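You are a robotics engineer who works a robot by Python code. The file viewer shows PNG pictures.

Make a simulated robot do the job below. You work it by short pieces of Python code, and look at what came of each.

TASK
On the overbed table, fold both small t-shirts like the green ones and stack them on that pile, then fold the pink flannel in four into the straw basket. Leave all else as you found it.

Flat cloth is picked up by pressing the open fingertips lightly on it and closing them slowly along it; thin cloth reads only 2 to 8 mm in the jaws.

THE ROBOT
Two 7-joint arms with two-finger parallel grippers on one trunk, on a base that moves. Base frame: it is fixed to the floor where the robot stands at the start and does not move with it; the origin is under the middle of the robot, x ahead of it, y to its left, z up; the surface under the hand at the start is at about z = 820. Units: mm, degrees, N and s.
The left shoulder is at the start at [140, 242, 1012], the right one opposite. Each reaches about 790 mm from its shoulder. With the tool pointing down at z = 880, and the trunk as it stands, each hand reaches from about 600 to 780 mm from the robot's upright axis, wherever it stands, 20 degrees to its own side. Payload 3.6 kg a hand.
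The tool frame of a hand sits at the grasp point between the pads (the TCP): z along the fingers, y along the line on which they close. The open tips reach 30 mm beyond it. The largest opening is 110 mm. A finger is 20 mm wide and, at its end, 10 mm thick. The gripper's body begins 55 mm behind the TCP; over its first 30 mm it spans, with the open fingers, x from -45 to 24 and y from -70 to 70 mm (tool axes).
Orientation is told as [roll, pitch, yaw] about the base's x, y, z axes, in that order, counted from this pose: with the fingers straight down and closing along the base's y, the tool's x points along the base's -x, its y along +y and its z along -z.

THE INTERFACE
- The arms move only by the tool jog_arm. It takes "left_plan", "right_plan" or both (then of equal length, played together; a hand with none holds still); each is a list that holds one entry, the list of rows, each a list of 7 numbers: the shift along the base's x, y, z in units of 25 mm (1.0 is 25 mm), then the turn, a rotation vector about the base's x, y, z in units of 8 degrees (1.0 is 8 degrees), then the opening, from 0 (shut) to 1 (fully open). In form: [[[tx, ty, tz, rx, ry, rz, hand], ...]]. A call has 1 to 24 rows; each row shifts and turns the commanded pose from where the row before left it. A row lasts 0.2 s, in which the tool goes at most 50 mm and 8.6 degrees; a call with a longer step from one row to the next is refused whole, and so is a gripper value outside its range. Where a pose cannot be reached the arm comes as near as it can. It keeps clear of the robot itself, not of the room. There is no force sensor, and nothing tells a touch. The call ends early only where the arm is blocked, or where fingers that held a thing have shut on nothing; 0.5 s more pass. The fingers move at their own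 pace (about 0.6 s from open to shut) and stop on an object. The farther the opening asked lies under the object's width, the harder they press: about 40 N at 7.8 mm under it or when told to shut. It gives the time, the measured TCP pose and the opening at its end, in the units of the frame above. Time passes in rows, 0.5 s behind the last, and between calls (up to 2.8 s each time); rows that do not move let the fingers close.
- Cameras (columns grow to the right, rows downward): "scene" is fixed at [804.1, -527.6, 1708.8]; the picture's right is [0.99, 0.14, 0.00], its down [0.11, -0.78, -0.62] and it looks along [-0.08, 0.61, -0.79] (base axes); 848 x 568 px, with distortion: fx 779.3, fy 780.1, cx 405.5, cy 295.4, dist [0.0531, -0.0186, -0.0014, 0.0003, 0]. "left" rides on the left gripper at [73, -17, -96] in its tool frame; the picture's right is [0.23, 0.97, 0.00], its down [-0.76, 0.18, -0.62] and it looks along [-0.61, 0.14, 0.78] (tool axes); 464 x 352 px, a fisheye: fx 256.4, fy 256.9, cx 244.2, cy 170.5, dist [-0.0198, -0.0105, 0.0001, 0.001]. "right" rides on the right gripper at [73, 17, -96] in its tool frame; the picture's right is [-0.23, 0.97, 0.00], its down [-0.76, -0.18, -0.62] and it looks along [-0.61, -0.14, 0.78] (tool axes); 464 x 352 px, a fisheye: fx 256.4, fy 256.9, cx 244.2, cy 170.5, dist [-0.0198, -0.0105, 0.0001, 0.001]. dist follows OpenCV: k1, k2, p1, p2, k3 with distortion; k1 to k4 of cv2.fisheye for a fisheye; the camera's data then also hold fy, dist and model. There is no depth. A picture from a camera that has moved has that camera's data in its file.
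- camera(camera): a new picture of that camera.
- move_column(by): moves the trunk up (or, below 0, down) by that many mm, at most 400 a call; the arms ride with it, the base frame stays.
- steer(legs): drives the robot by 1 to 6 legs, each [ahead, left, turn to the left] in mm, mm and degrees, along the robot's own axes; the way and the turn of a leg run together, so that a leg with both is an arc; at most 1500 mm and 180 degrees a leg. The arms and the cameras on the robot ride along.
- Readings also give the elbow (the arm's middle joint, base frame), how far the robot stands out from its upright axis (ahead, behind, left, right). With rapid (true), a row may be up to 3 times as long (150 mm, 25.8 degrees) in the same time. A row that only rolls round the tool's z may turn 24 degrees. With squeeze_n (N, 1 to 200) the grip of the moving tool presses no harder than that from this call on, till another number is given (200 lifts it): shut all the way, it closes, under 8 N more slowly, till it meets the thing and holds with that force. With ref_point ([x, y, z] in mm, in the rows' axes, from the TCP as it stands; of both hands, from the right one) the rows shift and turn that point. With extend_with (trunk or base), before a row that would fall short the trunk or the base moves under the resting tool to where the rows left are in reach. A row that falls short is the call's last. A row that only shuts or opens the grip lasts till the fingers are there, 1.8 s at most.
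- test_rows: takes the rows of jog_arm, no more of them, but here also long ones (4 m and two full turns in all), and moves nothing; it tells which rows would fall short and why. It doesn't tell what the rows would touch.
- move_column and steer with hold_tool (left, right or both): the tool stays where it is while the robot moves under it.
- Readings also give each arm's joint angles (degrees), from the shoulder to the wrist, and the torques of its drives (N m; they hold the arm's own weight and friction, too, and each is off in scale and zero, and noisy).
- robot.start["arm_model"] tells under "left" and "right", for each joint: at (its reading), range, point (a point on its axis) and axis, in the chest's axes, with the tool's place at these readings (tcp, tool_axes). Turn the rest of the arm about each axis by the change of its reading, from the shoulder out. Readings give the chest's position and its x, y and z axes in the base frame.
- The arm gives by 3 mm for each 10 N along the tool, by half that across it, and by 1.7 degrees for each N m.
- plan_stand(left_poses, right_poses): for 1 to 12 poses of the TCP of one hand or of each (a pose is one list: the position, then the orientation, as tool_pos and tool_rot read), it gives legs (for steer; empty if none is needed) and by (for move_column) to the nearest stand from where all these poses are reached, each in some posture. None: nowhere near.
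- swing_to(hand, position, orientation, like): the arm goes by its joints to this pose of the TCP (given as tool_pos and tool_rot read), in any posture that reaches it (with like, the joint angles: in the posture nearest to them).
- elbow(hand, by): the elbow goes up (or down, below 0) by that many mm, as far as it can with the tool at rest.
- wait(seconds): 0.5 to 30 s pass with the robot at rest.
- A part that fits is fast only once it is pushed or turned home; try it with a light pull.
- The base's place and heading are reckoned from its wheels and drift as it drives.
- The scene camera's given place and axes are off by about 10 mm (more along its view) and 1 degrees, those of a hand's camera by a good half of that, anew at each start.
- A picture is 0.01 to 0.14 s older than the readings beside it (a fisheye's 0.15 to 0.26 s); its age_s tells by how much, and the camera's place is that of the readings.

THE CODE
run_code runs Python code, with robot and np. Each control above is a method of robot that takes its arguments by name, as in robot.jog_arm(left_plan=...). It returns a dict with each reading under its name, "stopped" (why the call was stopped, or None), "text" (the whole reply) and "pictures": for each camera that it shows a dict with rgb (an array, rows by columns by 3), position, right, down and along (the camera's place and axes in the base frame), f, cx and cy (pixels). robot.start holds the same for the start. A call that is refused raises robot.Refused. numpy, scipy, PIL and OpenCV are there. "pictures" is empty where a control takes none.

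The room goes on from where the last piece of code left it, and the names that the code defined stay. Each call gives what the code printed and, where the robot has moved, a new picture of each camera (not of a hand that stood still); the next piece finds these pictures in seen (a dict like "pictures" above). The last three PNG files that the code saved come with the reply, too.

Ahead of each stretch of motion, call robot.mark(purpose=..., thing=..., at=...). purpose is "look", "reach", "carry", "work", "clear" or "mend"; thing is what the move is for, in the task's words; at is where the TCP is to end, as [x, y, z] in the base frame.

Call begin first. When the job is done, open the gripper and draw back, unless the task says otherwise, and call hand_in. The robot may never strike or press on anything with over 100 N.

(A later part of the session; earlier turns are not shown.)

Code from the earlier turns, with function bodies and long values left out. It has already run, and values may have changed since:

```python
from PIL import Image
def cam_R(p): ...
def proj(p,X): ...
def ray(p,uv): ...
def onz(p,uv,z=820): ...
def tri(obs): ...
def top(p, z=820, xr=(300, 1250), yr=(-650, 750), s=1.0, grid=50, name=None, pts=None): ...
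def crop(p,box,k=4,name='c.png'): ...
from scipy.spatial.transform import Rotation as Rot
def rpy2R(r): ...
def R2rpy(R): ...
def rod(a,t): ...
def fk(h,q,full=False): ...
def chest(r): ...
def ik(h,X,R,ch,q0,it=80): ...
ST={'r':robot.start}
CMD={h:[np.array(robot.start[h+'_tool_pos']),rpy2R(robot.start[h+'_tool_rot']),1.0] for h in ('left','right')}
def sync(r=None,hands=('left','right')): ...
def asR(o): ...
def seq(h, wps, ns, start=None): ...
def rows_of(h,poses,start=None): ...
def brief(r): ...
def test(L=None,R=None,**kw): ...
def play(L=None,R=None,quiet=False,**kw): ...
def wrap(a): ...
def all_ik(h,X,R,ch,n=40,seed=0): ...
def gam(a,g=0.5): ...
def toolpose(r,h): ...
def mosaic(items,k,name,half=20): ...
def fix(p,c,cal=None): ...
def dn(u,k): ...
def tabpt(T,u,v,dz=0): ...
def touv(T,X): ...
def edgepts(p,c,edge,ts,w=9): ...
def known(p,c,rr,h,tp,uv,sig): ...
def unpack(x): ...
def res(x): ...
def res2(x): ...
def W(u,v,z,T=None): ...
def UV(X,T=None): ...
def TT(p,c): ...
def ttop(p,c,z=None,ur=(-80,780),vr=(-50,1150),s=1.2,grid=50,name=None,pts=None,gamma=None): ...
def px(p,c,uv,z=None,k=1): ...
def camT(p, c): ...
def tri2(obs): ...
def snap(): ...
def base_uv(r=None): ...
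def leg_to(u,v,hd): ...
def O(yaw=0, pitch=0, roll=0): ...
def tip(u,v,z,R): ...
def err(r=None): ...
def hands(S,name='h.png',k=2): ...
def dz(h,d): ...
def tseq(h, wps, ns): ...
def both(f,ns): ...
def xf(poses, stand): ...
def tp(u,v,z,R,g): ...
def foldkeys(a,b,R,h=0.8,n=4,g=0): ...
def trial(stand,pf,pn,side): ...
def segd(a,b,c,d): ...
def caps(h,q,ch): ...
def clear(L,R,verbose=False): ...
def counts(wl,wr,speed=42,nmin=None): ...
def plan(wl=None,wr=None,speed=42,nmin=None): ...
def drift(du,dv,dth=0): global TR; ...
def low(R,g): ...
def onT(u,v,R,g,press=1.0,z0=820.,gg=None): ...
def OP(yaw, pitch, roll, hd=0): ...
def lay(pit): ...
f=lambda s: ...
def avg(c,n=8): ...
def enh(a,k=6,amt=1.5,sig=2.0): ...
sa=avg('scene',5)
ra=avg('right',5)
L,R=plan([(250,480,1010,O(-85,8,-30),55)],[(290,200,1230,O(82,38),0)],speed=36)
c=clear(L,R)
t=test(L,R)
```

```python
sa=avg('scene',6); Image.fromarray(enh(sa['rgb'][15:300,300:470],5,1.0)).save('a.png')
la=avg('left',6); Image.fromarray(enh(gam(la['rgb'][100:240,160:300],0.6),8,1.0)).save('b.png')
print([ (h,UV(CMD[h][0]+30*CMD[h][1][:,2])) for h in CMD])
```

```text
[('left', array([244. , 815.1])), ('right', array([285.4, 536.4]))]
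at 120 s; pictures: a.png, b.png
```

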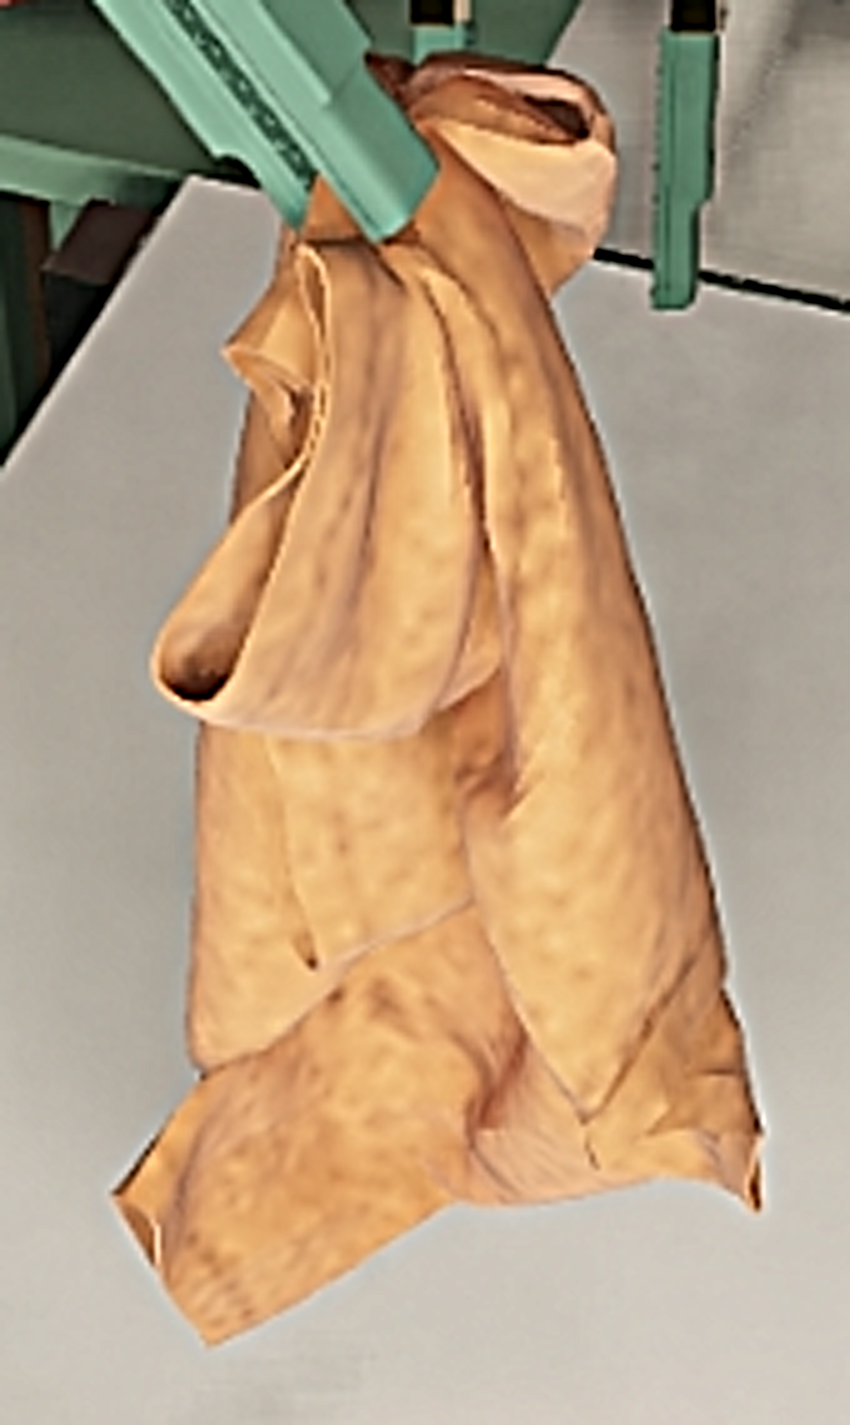

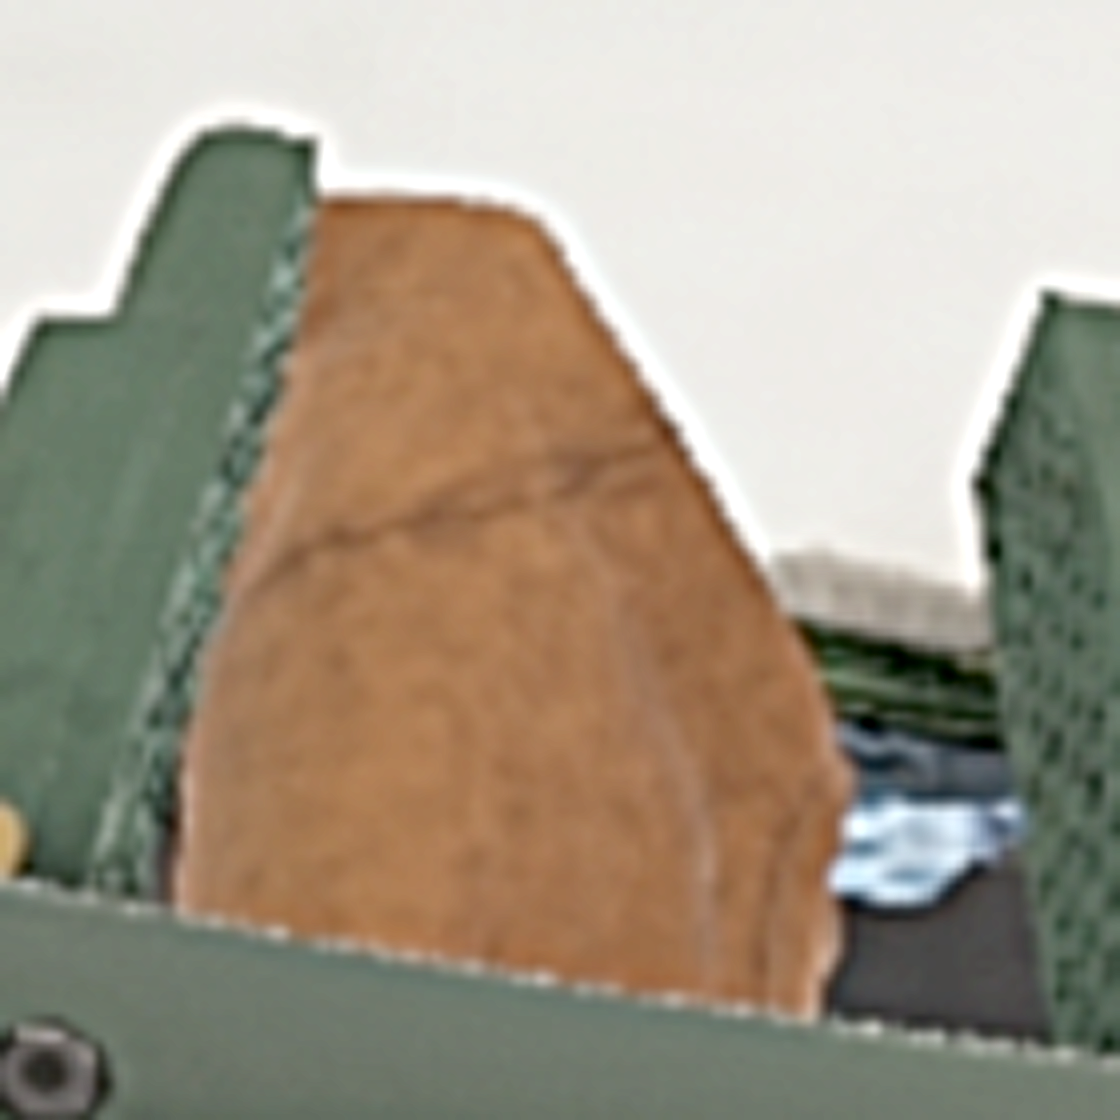

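```python
print('cuff corner',tri2([(sa,'scene',(300+210/5,15+1345/5)),(la,'left',(160+535/8,100+215/8))]))
print('cuff corner alt',tri2([(sa,'scene',(300+113/5,15+1195/5)),(la,'left',(160+535/8,100+215/8))]))
print('neck tip',tri2([(sa,'scene',(300+760/5,15+1210/5)),(la,'left',(160+848/8,100+775/8))]))
print('basket',px(la,'left',[(726/2,238/2)],821),'table corner',px(la,'left',[(228/2,347/2)],819))
Image.fromarray(enh(sa['rgb'][180:275,375:460],14,1.2,1.5)).save('a.png')
```

```text
cuff corner (array([263.3, 545.6, 854.5]), [34.7, 34.7])
cuff corner alt (array([241.2, 573.7, 877. ]), [50.0, 50.0])
neck tip (array([382. , 540.6, 965.8]), [0.2, 0.2])
basket [[538.2 654.3]] table corner [[ 8.6 33.7]]
at 120 s; pictures: a.png
```

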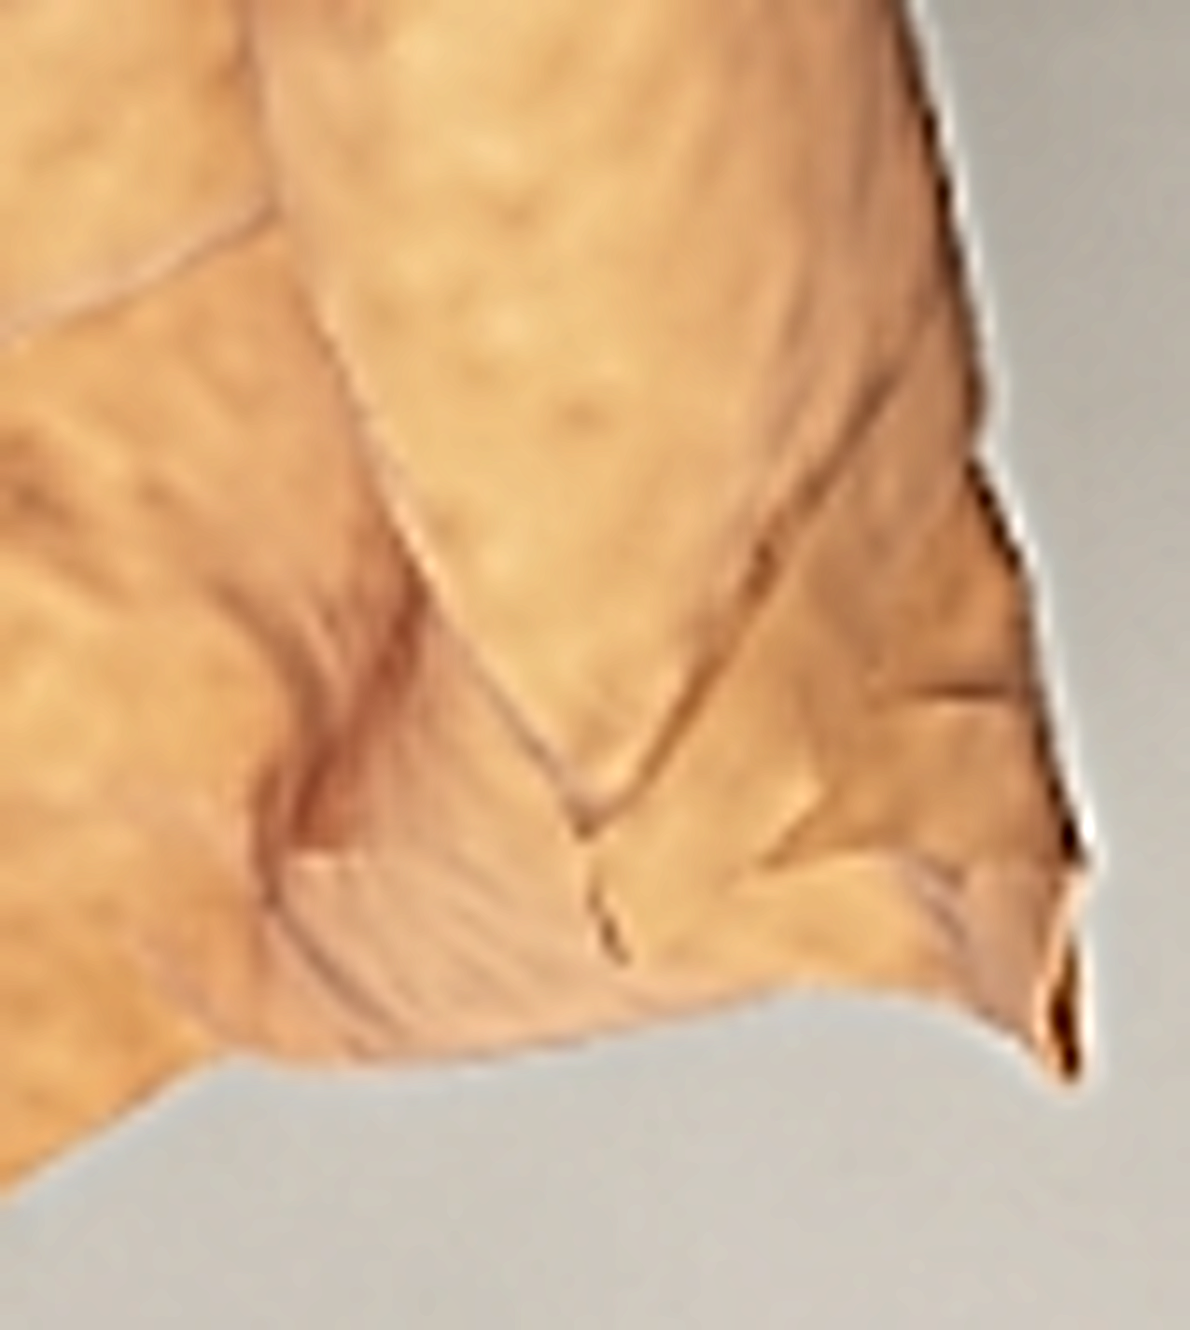

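```python
L,R=plan([(385,690,985,O(-100,0,-50),100)],None,speed=40); c=clear(L,R); t=test(L,R); print(len(L),t,c)
robot.mark(purpose='look',thing='orange t-shirt',at=L[-1][0].tolist())
if min(c)>15 and 'every row' in t:
    r=play(L,R); la=avg('left',6); Image.fromarray(enh(gam(la['rgb'][20:260,110:370],0.6),5,1.0)).save('b.png')
```

```text
5 every row is in reach [276, 267, 257, 250, 247]
t 121.4 stopped None base [111.8, 250.0, -10.0] trunk [-131.0, 632.0]
  left [811.6, 284.5, 1004.0] [11.5, -49.3, -114.9] w 100.3 q [106.7, 29.0, -56.2, 55.6, 149.8, -110.6, -32.0] elb [593.1, 542.0, 1012.9]
  right [665.6, 130.3, 1254.3] [-37.7, -5.0, 74.4] w 4.2 q [149.7, 4.0, -68.6, 62.4, 136.7, -141.3, 29.8] elb [437.0, -47.9, 1221.0]
at 122 s; pictures: scene, left, b.png
```

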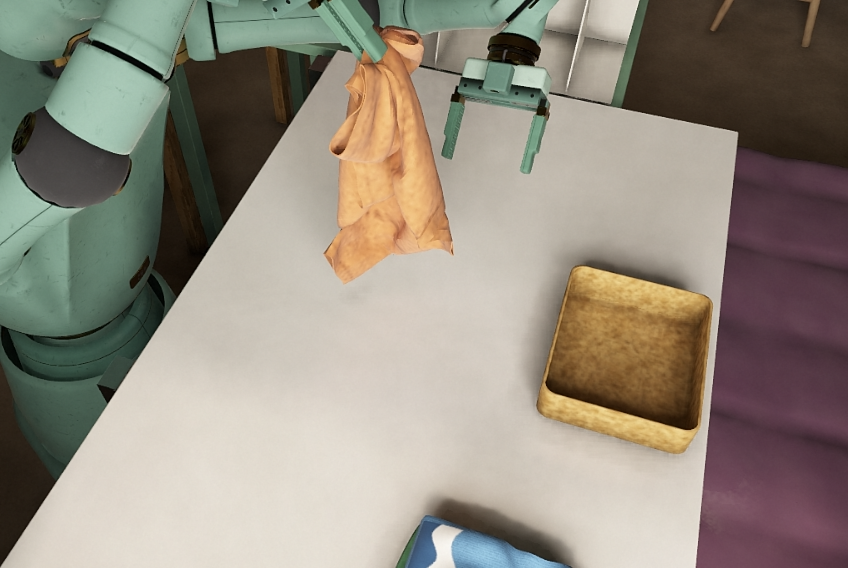

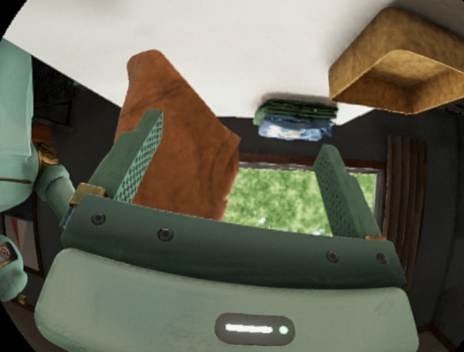

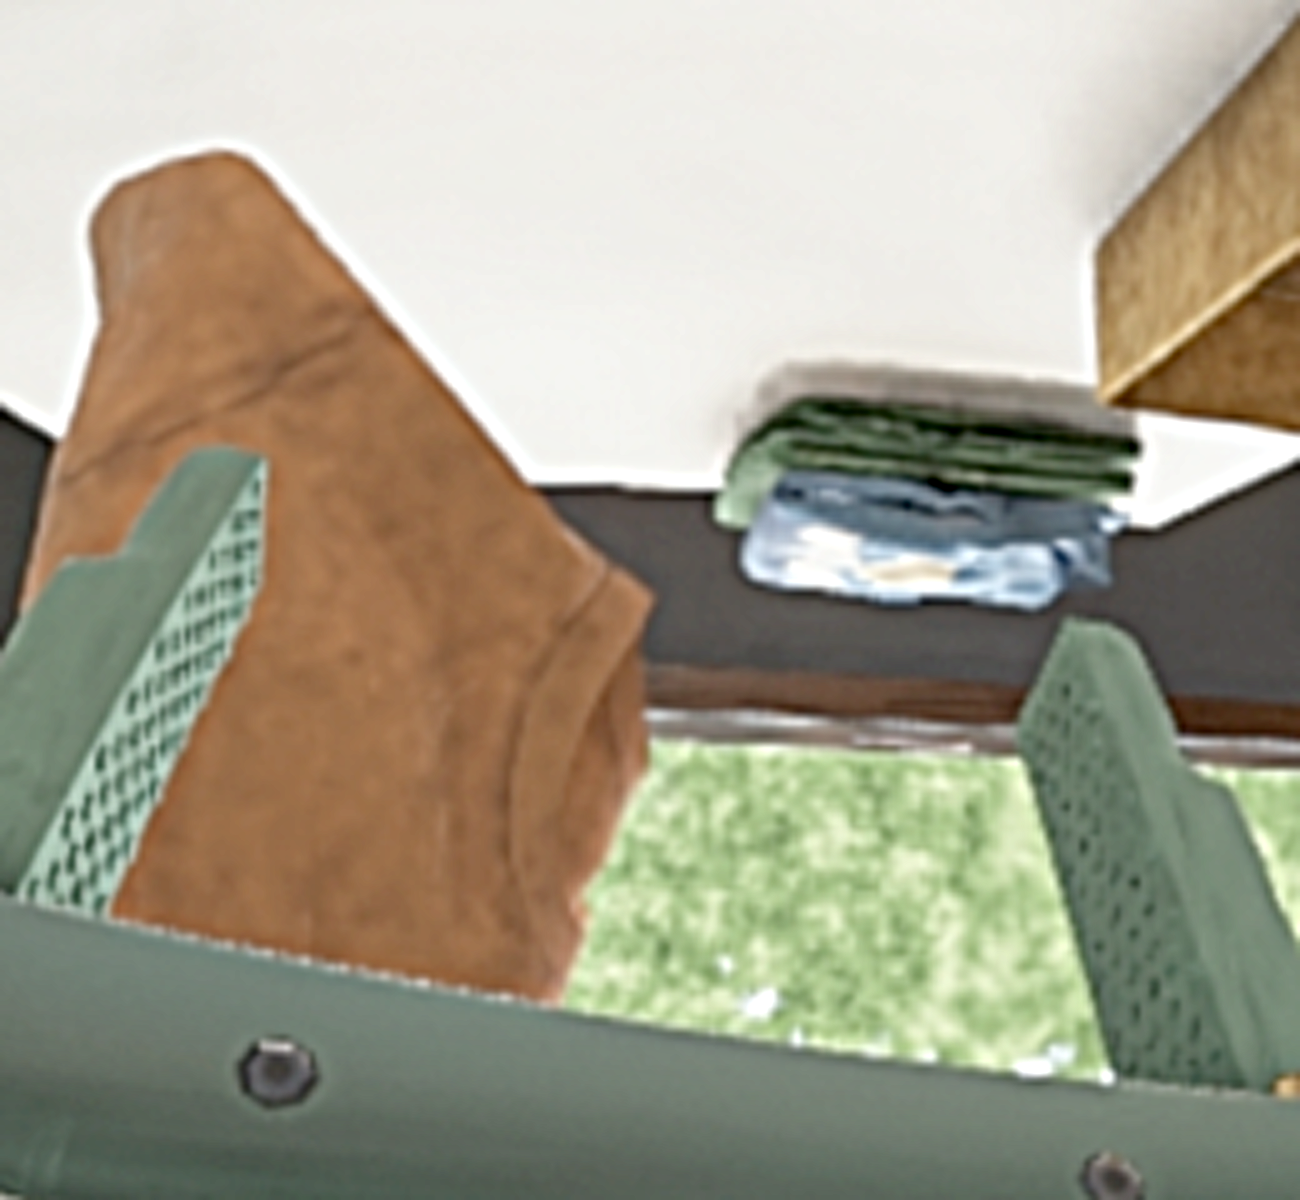

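```python
wr=[(290,350,1225,O(84,36,-8),0),(285,385,1150,O(84,30,-4),0),(280,500,1020,O(84,20,4),0),(272,620,910,O(84,10,10),0),(268,690,860,O(84,5,14),0)]
wl=[(340,790,1000,O(-90,0,-32),55),(320,830,1000,O(-88,0,-26),55),(300,880,995,O(-85,0,-20),55),(290,900,990,O(-85,0,-18),55),(285,905,990,O(-85,0,-18),55)]
L,R=plan(wl,wr,speed=[40,30,38,38,30]); c=clear(L,R); t=test(L[:24],R[:24]); print(len(L),t,c)
robot.mark(purpose='work',thing='orange t-shirt',at=R[-1][0].tolist())
if min(c)>15 and 'every row' in t:
    r=play(L,R); S=snap(); hands(S,'a.png'); ttop(S['scene'],'scene',z=830,ur=(0,520),vr=(230,850),s=2,name='c.png')
```

```text
21 every row is in reach [282, 321, 363, 379, 379, 379, 379, 379, 379, 378, 361, 345, 329, 309, 290, 272, 255, 239, 219, 199, 179]
t 127.7 stopped None base [111.9, 249.9, -10.0] trunk [-131.0, 632.0]
  left [748.1, 499.8, 1017.8] [-1.4, -18.2, -94.5] w 55.4 q [122.9, 55.5, -75.1, 75.6, 162.7, -139.7, -2.7] elb [521.9, 667.1, 1065.1]
  right [688.5, 274.3, 888.6] [-3.4, -14.5, 74.0] w 4.2 q [109.8, -4.5, -78.9, 71.3, 117.6, -103.5, 24.2] elb [519.0, -14.0, 1018.0]
at 128 s; pictures: scene, right, left, a.png, c.png
```

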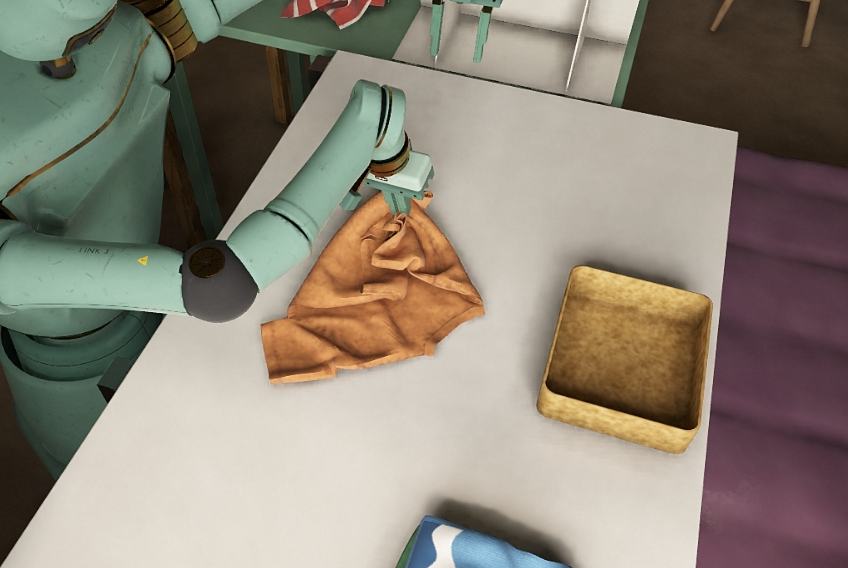

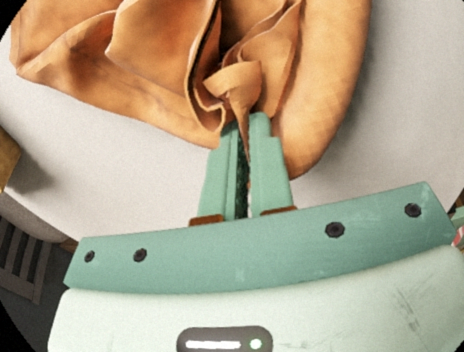

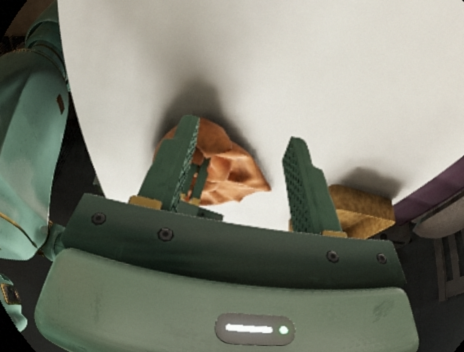

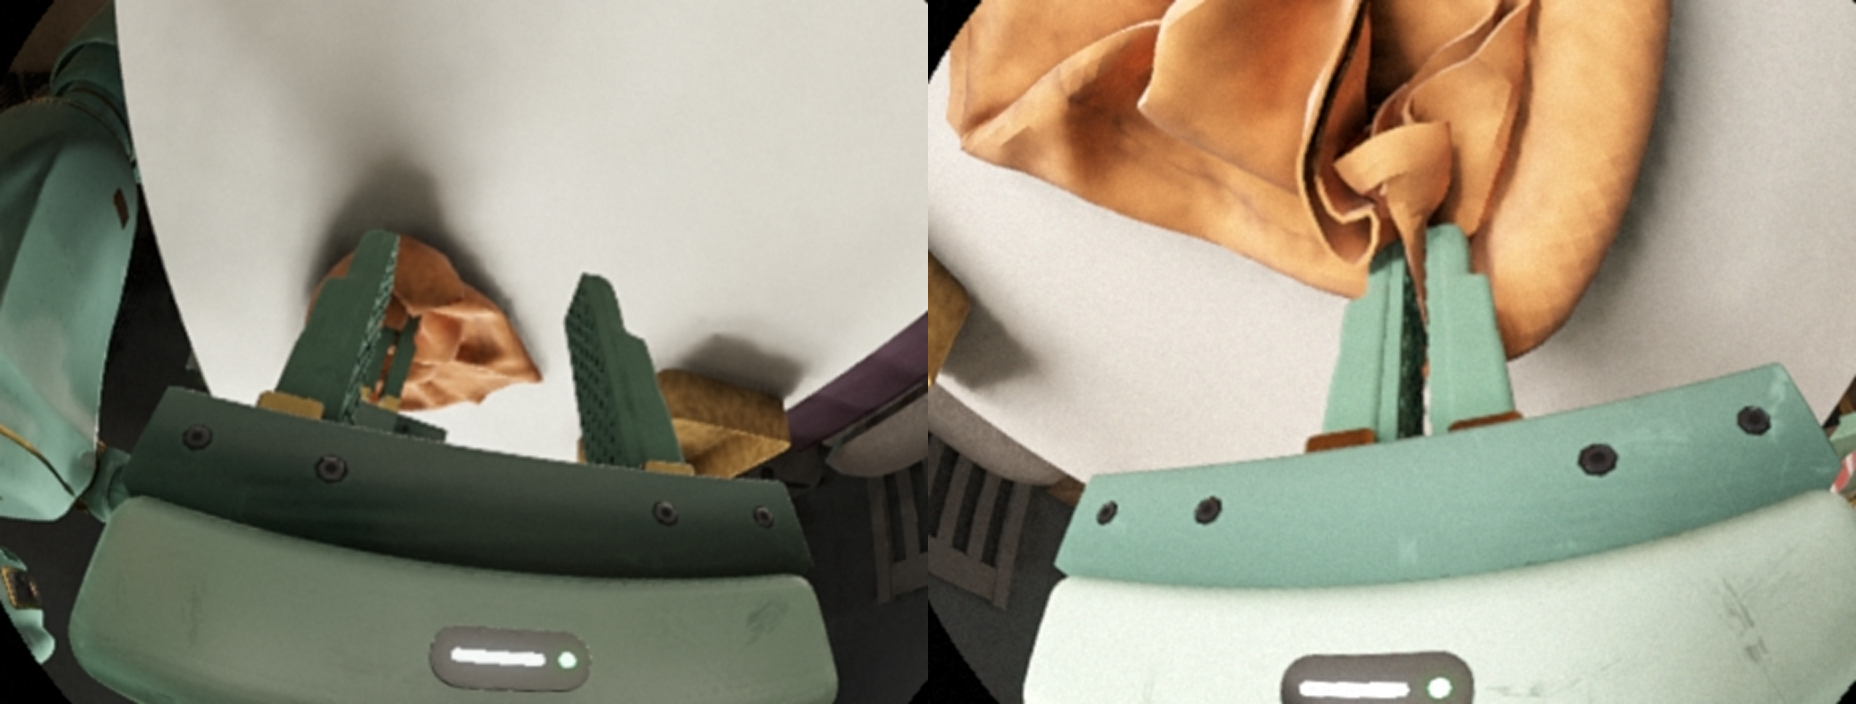

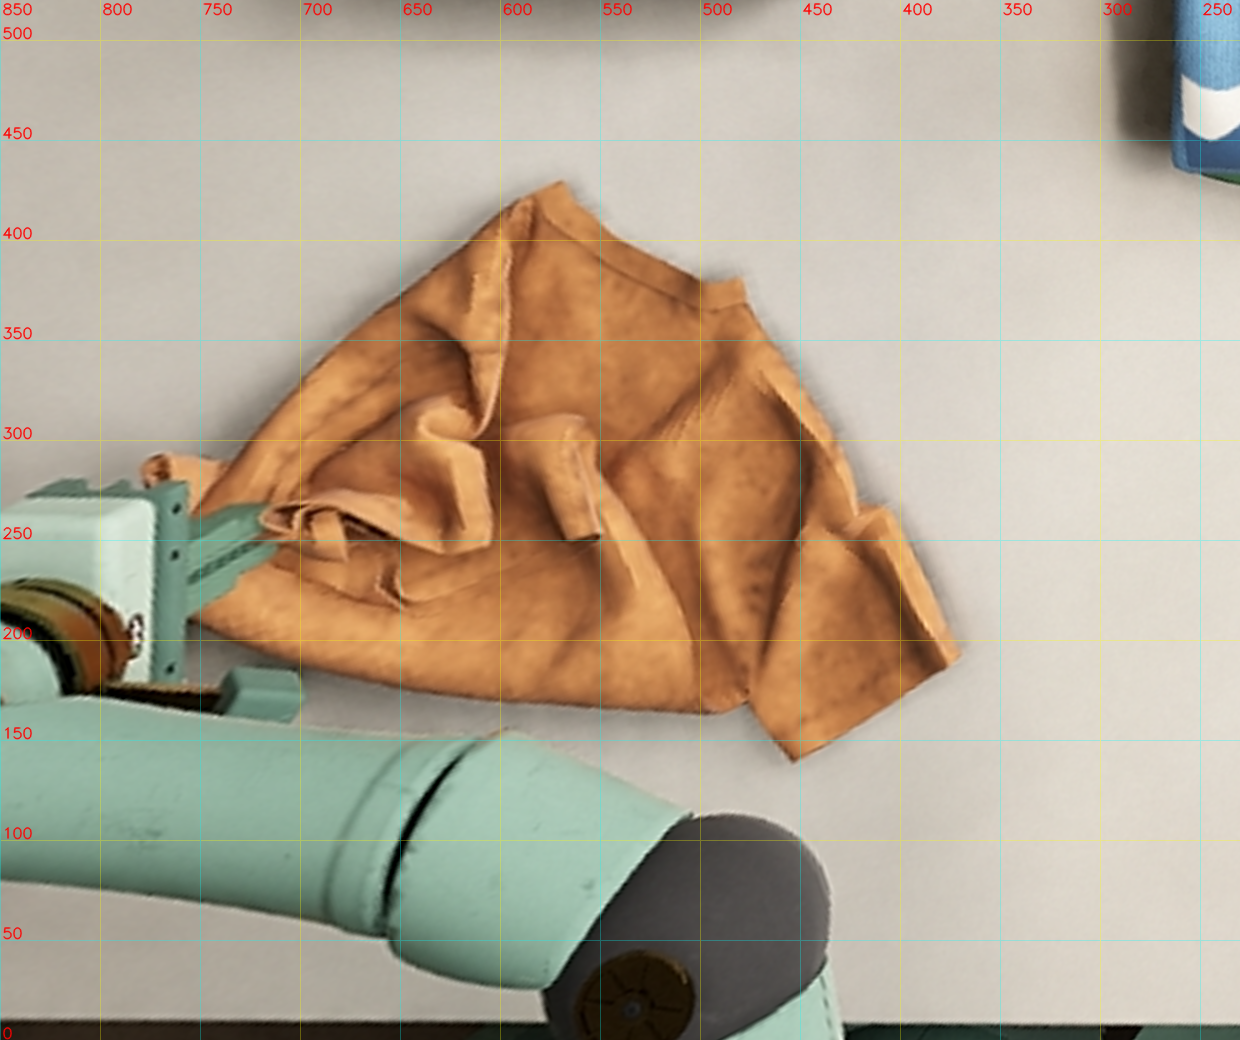

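```python
wr=[(262,660,980,O(84,10,14),0),(258,650,1225,O(100,20,16),0)]
wl=[(280,920,990,O(-85,0,-18),55),(275,930,990,O(-85,0,-18),55)]
L,R=plan(wl,wr,speed=[36,40])
p,Rr,g=R[-1]; R2=[(p,Rr@Rot.from_euler('z',-16.4*k,degrees=True).as_matrix(),0.) for k in range(1,11)]; L2=[L[-1]]*10
print(len(L),test(L+L2,R+R2),clear(L+L2,R+R2), R2rpy(R2[-1][1]), R2rpy(O(264,20,16)))
wr3=[(275,625,1150,O(264,16,12),0),(282,510,1020,O(264,10,4),0),(288,390,910,O(264,5,-4),0),(290,320,860,O(264,0,-8),0)]
print(test(None,R[::2]+R2[1::2]+[tp(*w) for w in wr3]))
```

```text
11 every row is in reach [192, 206, 214, 223, 227, 235, 237, 240, 247, 255, 266, 266, 266, 266, 266, 266, 266, 266, 266, 266, 266] [  18.27   17.97 -105.75] [  18.27   17.97 -105.75]
every row is in reach
at 128 s; pictures: scene
```

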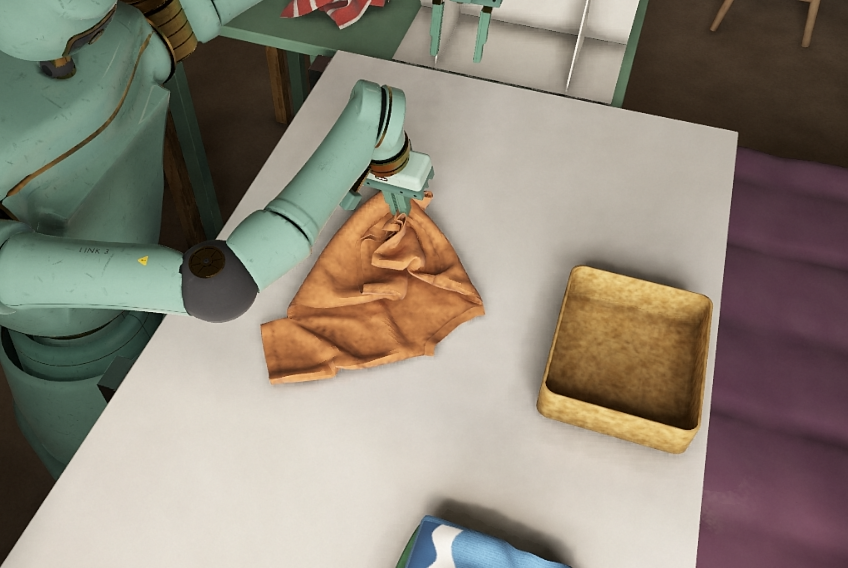

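```python
import inspect
print(len(L),len(R),len(L2),len(R2))
print(np.round(np.array(R),2)); print(np.round(np.array(R2),2))
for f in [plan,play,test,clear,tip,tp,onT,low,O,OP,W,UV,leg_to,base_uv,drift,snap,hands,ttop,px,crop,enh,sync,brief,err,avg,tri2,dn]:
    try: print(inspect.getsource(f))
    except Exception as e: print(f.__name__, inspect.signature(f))
S=snap()
```

```text
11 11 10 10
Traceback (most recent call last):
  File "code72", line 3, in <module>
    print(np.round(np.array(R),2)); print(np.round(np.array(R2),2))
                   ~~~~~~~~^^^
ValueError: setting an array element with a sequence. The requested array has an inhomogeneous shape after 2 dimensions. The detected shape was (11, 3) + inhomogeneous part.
at 128 s; pictures: none, as the robot has not moved
```

```python
import inspect
for r_ in R+R2: print(np.round(UV(r_[0]),1) if True else '', r_[2])
```

```text
[263.2 675.3] 0.0
[261.1 667.8] 0.0
[258.9 660.3] 0.0
[256.8 652.9] 0.0
[255.5 651.4] 0.0
[254.2 649.9] 0.0
[252.9 648.4] 0.0
[251.6 646.9] 0.0
[250.3 645.4] 0.0
[249.  643.8] 0.0
[247.7 642.2] 0.0
[247.7 642.2] 0.0
[247.7 642.2] 0.0
[247.7 642.2] 0.0
[247.7 642.2] 0.0
[247.7 642.2] 0.0
[247.7 642.2] 0.0
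[247.7 642.2] 0.0
[247.7 642.2] 0.0
[247.7 642.2] 0.0
[247.7 642.2] 0.0
at 128 s; pictures: none, as the robot has not moved
```

```python
S=snap(); Image.fromarray(S['scene']['rgb']).resize((1696,1136),Image.BICUBIC).save('s.png'); hands(S,'h.png'); ttop(S['scene'],'scene',name='t.png'); brief(ST['r']); print(base_uv())
for r_ in R+R2: print(np.round(UV(r_[0]+30*r_[1][:,2]),1), round(r_[0][2]+30*r_[1][2,2]))
for r_ in L+L2: print(np.round(UV(r_[0]+30*r_[1][:,2]),1), round(r_[0][2]+30*r_[1][2,2]))
```

```text
t 127.7 stopped None base [111.9, 249.9, -10.0] trunk [-131.0, 632.0]
  left [748.1, 499.8, 1017.8] [-1.4, -18.2, -94.5] w 55.4 q [122.9, 55.5, -75.1, 75.6, 162.7, -139.7, -2.7] elb [521.9, 667.1, 1065.1]
  right [688.5, 274.3, 888.6] [-3.4, -14.5, 74.0] w 4.2 q [109.8, -4.5, -78.9, 71.3, 117.6, -103.5, 24.2] elb [519.0, -14.0, 1018.0]
[-299.25  560.74   -0.18]
[266.5 682.5] 890
[265. 675.] 920
[263.5 667.5] 950
[262. 660.] 980
[261.4 658.6] 1015
[260.9 657.1] 1050
[260.3 655.7] 1085
[259.7 654.3] 1120
[259.1 652.9] 1155
[258.6 651.4] 1190
[258. 650.] 1225
[258. 650.] 1225
[258. 650.] 1225
[258. 650.] 1225
[258. 650.] 1225
[258. 650.] 1225
[258. 650.] 1225
[258. 650.] 1225
[258. 650.] 1225
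[258. 650.] 1225
[258. 650.] 1225
[283.7 908.7] 990
[282.5 912.5] 990
[281.2 916.2] 990
[280. 920.] 990
[279.3 921.4] 990
[278.6 922.9] 990
[277.9 924.3] 990
[277.1 925.7] 990
[276.4 927.1] 990
[275.7 928.6] 990
[275. 930.] 990
[275. 930.] 990
[275. 930.] 990
[275. 930.] 990
[275. 930.] 990
[275. 930.] 990
[275. 930.] 990
[275. 930.] 990
[275. 930.] 990
[275. 930.] 990
[275. 930.] 990
at 128 s; pictures: s.png, h.png, t.png
```

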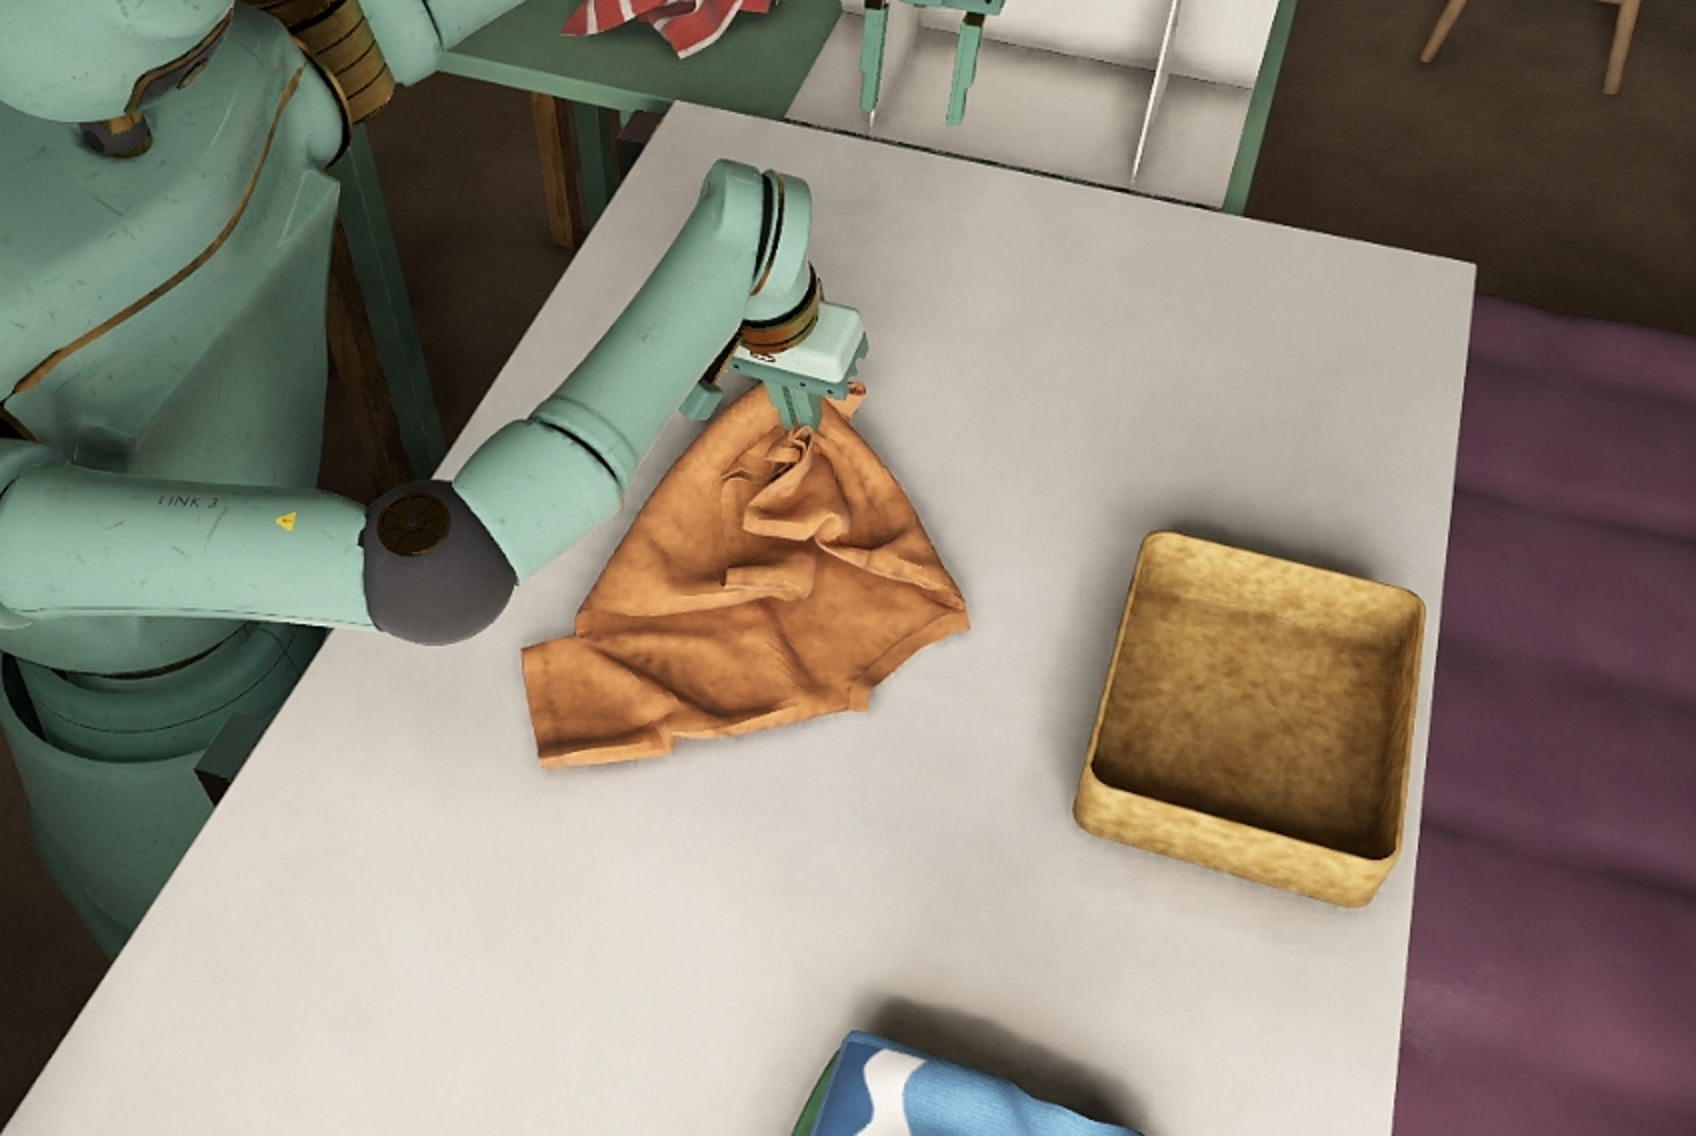

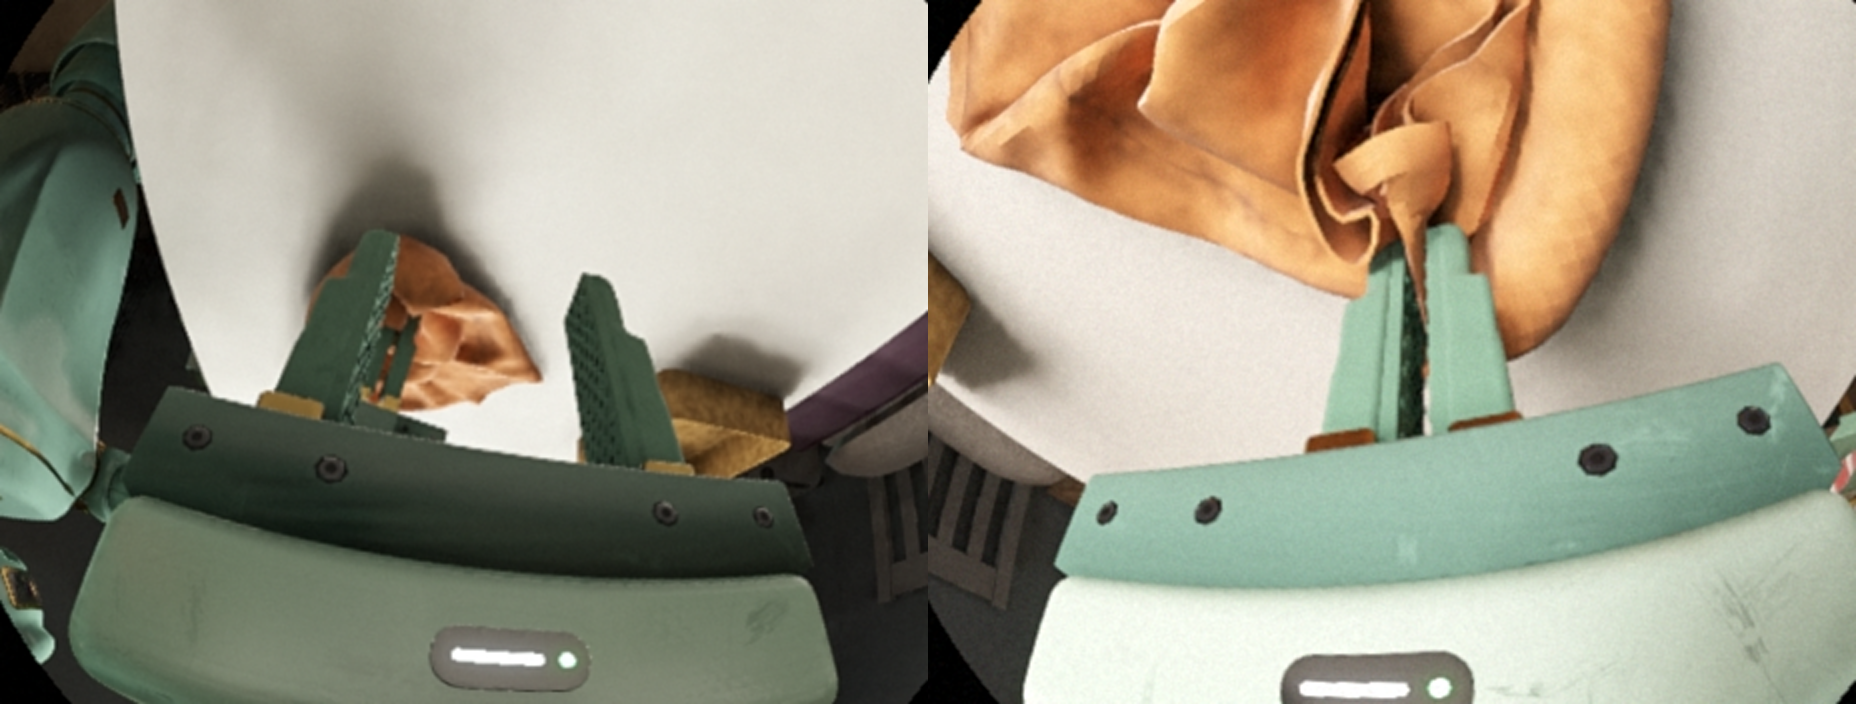

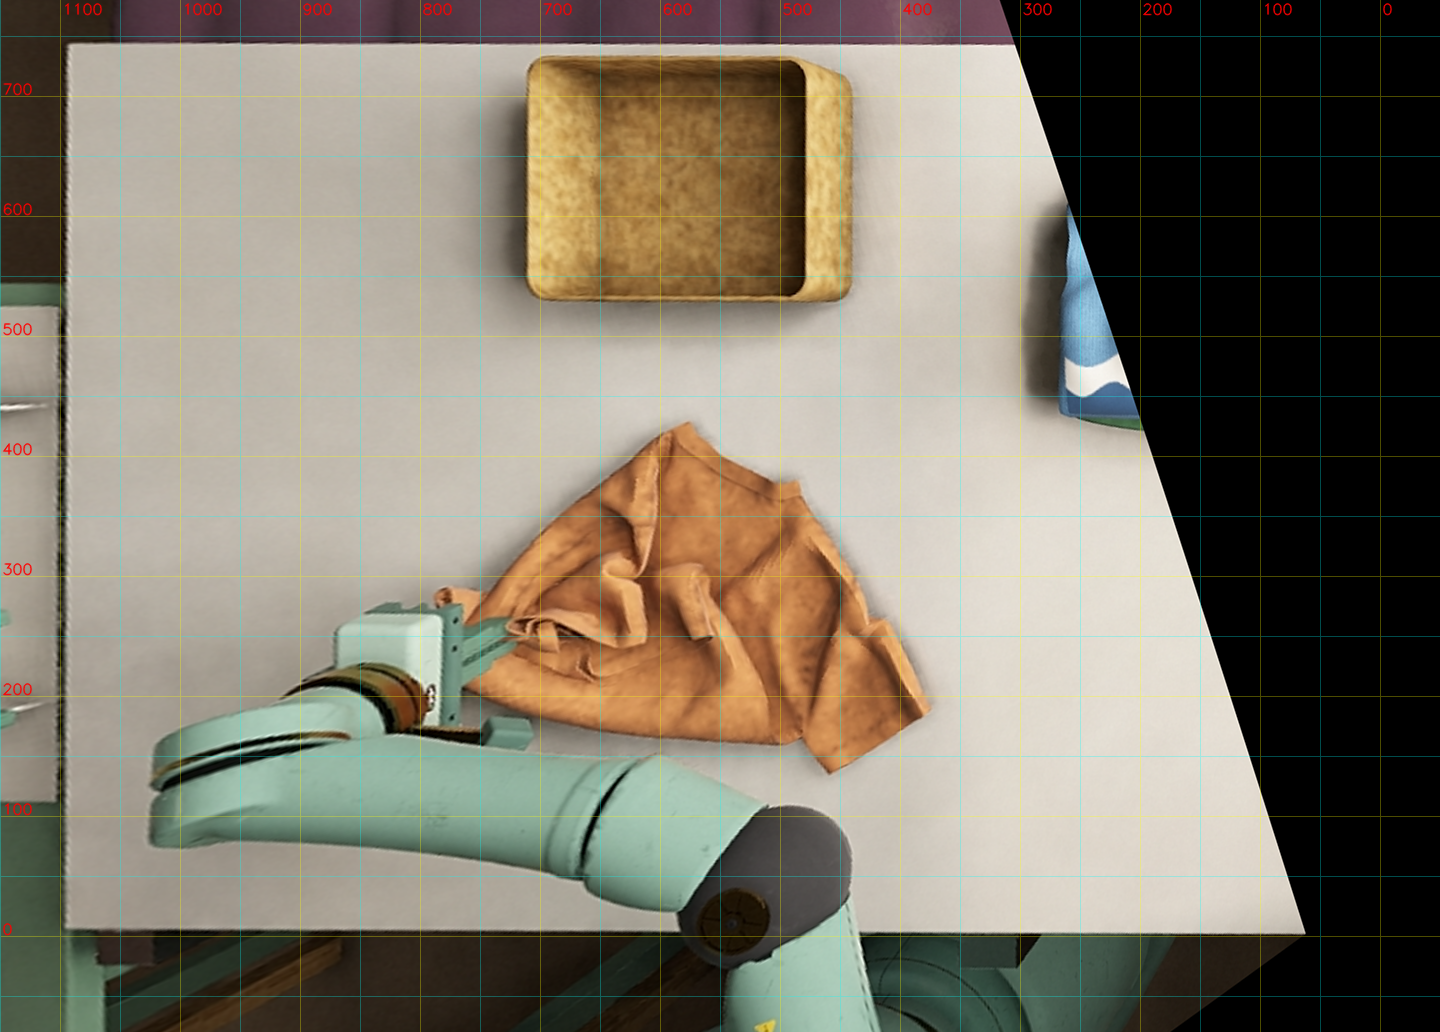

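```python
robot.mark(purpose='mend',thing='orange t-shirt',at=[float(x) for x in R2[-1][0]])
try:
    r=play(L+L2,R+R2)
except robot.Refused as e:
    print('refused',e)
S=snap(); hands(S,'h.png')
```

```text
t 132.9 stopped None base [111.9, 249.9, -10.0] trunk [-131.0, 632.0]
  left [743.2, 526.2, 1017.8] [-1.4, -18.1, -94.1] w 55.4 q [131.8, 59.0, -88.8, 75.3, 163.5, -133.7, -11.4] elb [502.9, 682.0, 1081.9]
  right [665.6, 238.6, 1253.0] [18.0, 18.1, -106.0] w 4.0 q [153.3, -22.4, -42.4, 16.0, 126.9, -143.1, -157.9] elb [416.1, 88.9, 1221.1]
at 133 s; pictures: scene, right, left, h.png
```

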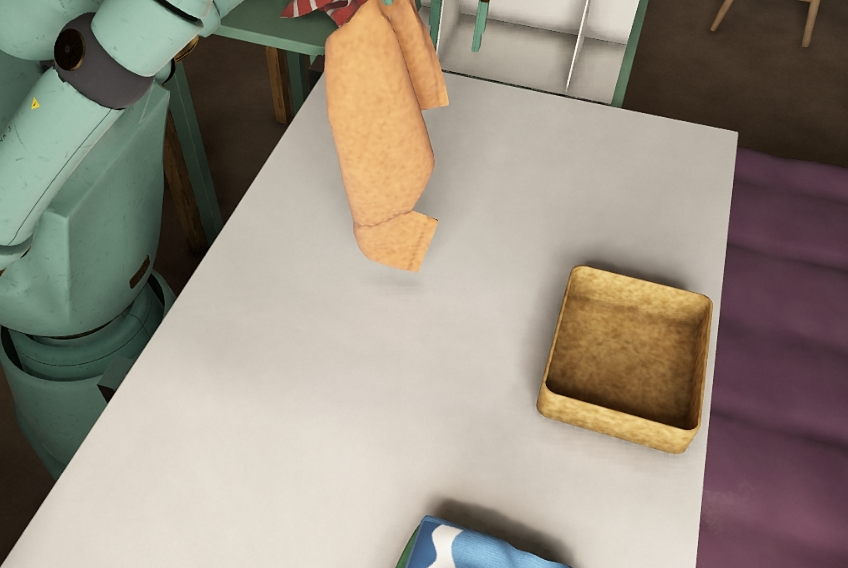

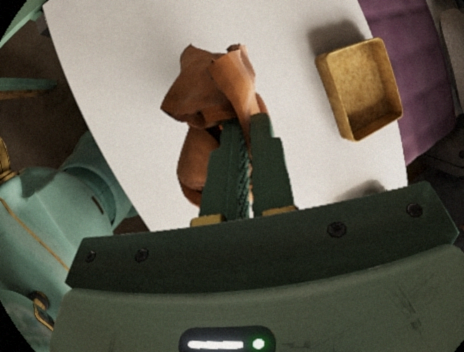

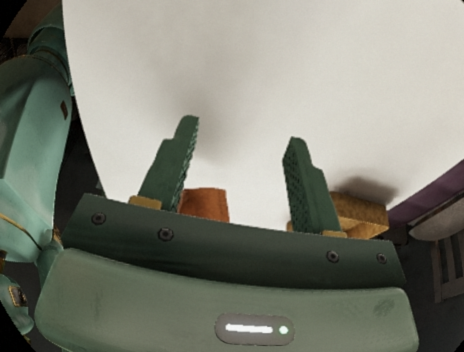

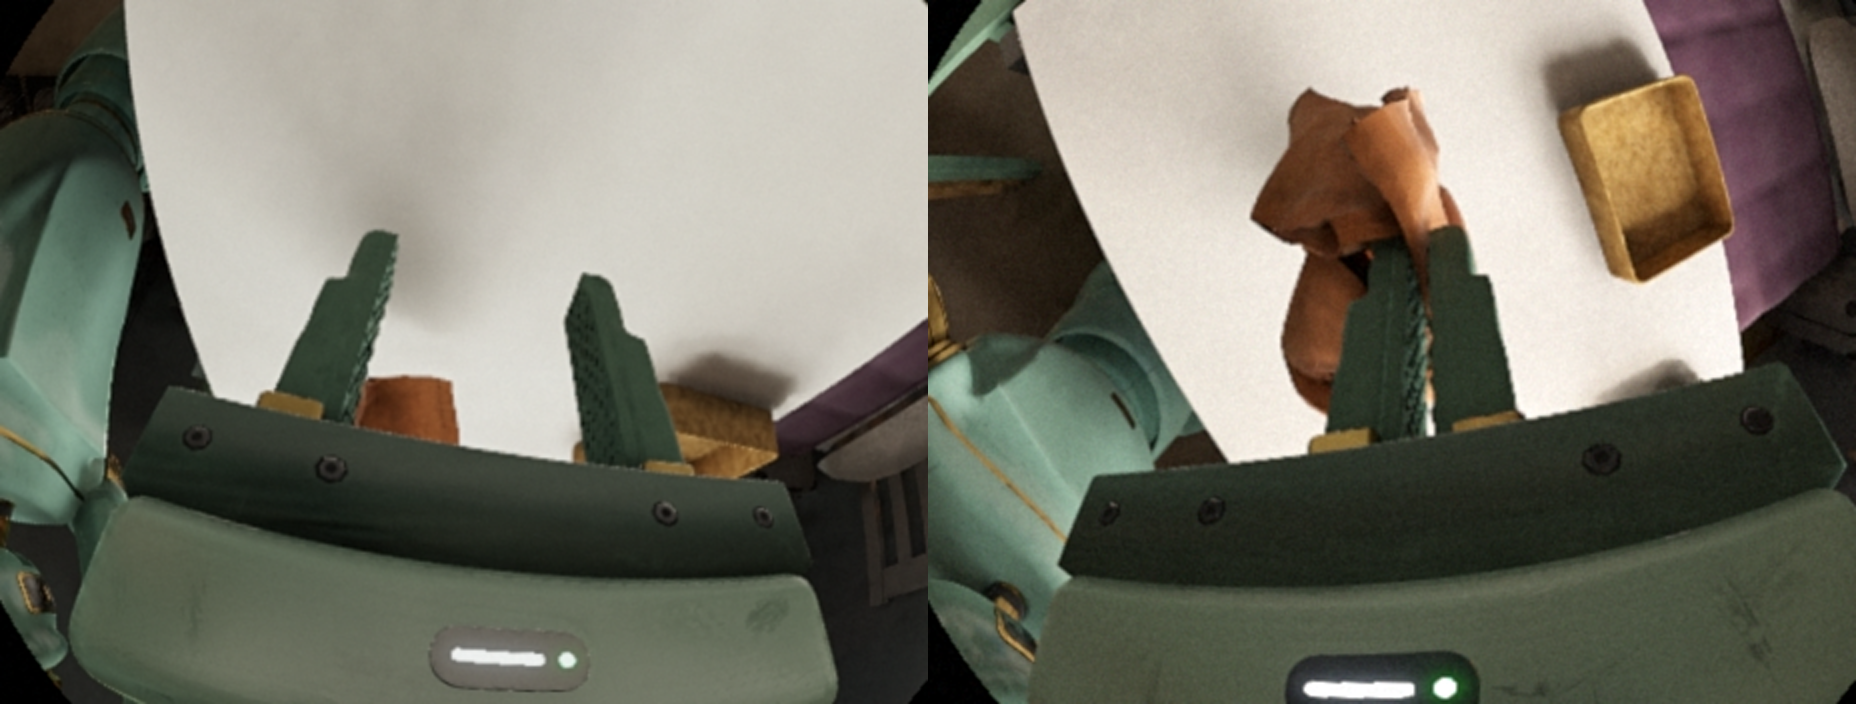

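```python
p=avg('scene',6); Image.fromarray(enh(p['rgb'][0:320,280:500],4,1.2)).save('c.png')
q=avg('right',6); Image.fromarray(enh(gam(q['rgb'][20:240,130:300],0.7),5,1.0)).save('d.png')
for z in (830,850,870,890): print(z,px(p,'scene',[(418,271),(437,221),(412,211),(370,262),(355,228)],z))
```

```text
830 [[317.7 614.7]
 [315.4 720.1]
 [272.3 728.1]
 [245.1 608.6]
 [200.5 665.7]]
850 [[322.2 598.6]
 [320.  701.5]
 [277.8 709.4]
 [251.3 592.6]
 [207.7 648.5]]
870 [[326.7 582.4]
 [324.6 683. ]
 [283.4 690.7]
 [257.5 576.6]
 [214.9 631.2]]
890 [[331.2 566.3]
 [329.2 664.5]
 [289.  672. ]
 [263.7 560.7]
 [222.1 613.9]]
at 136 s; pictures: c.png, d.png
```

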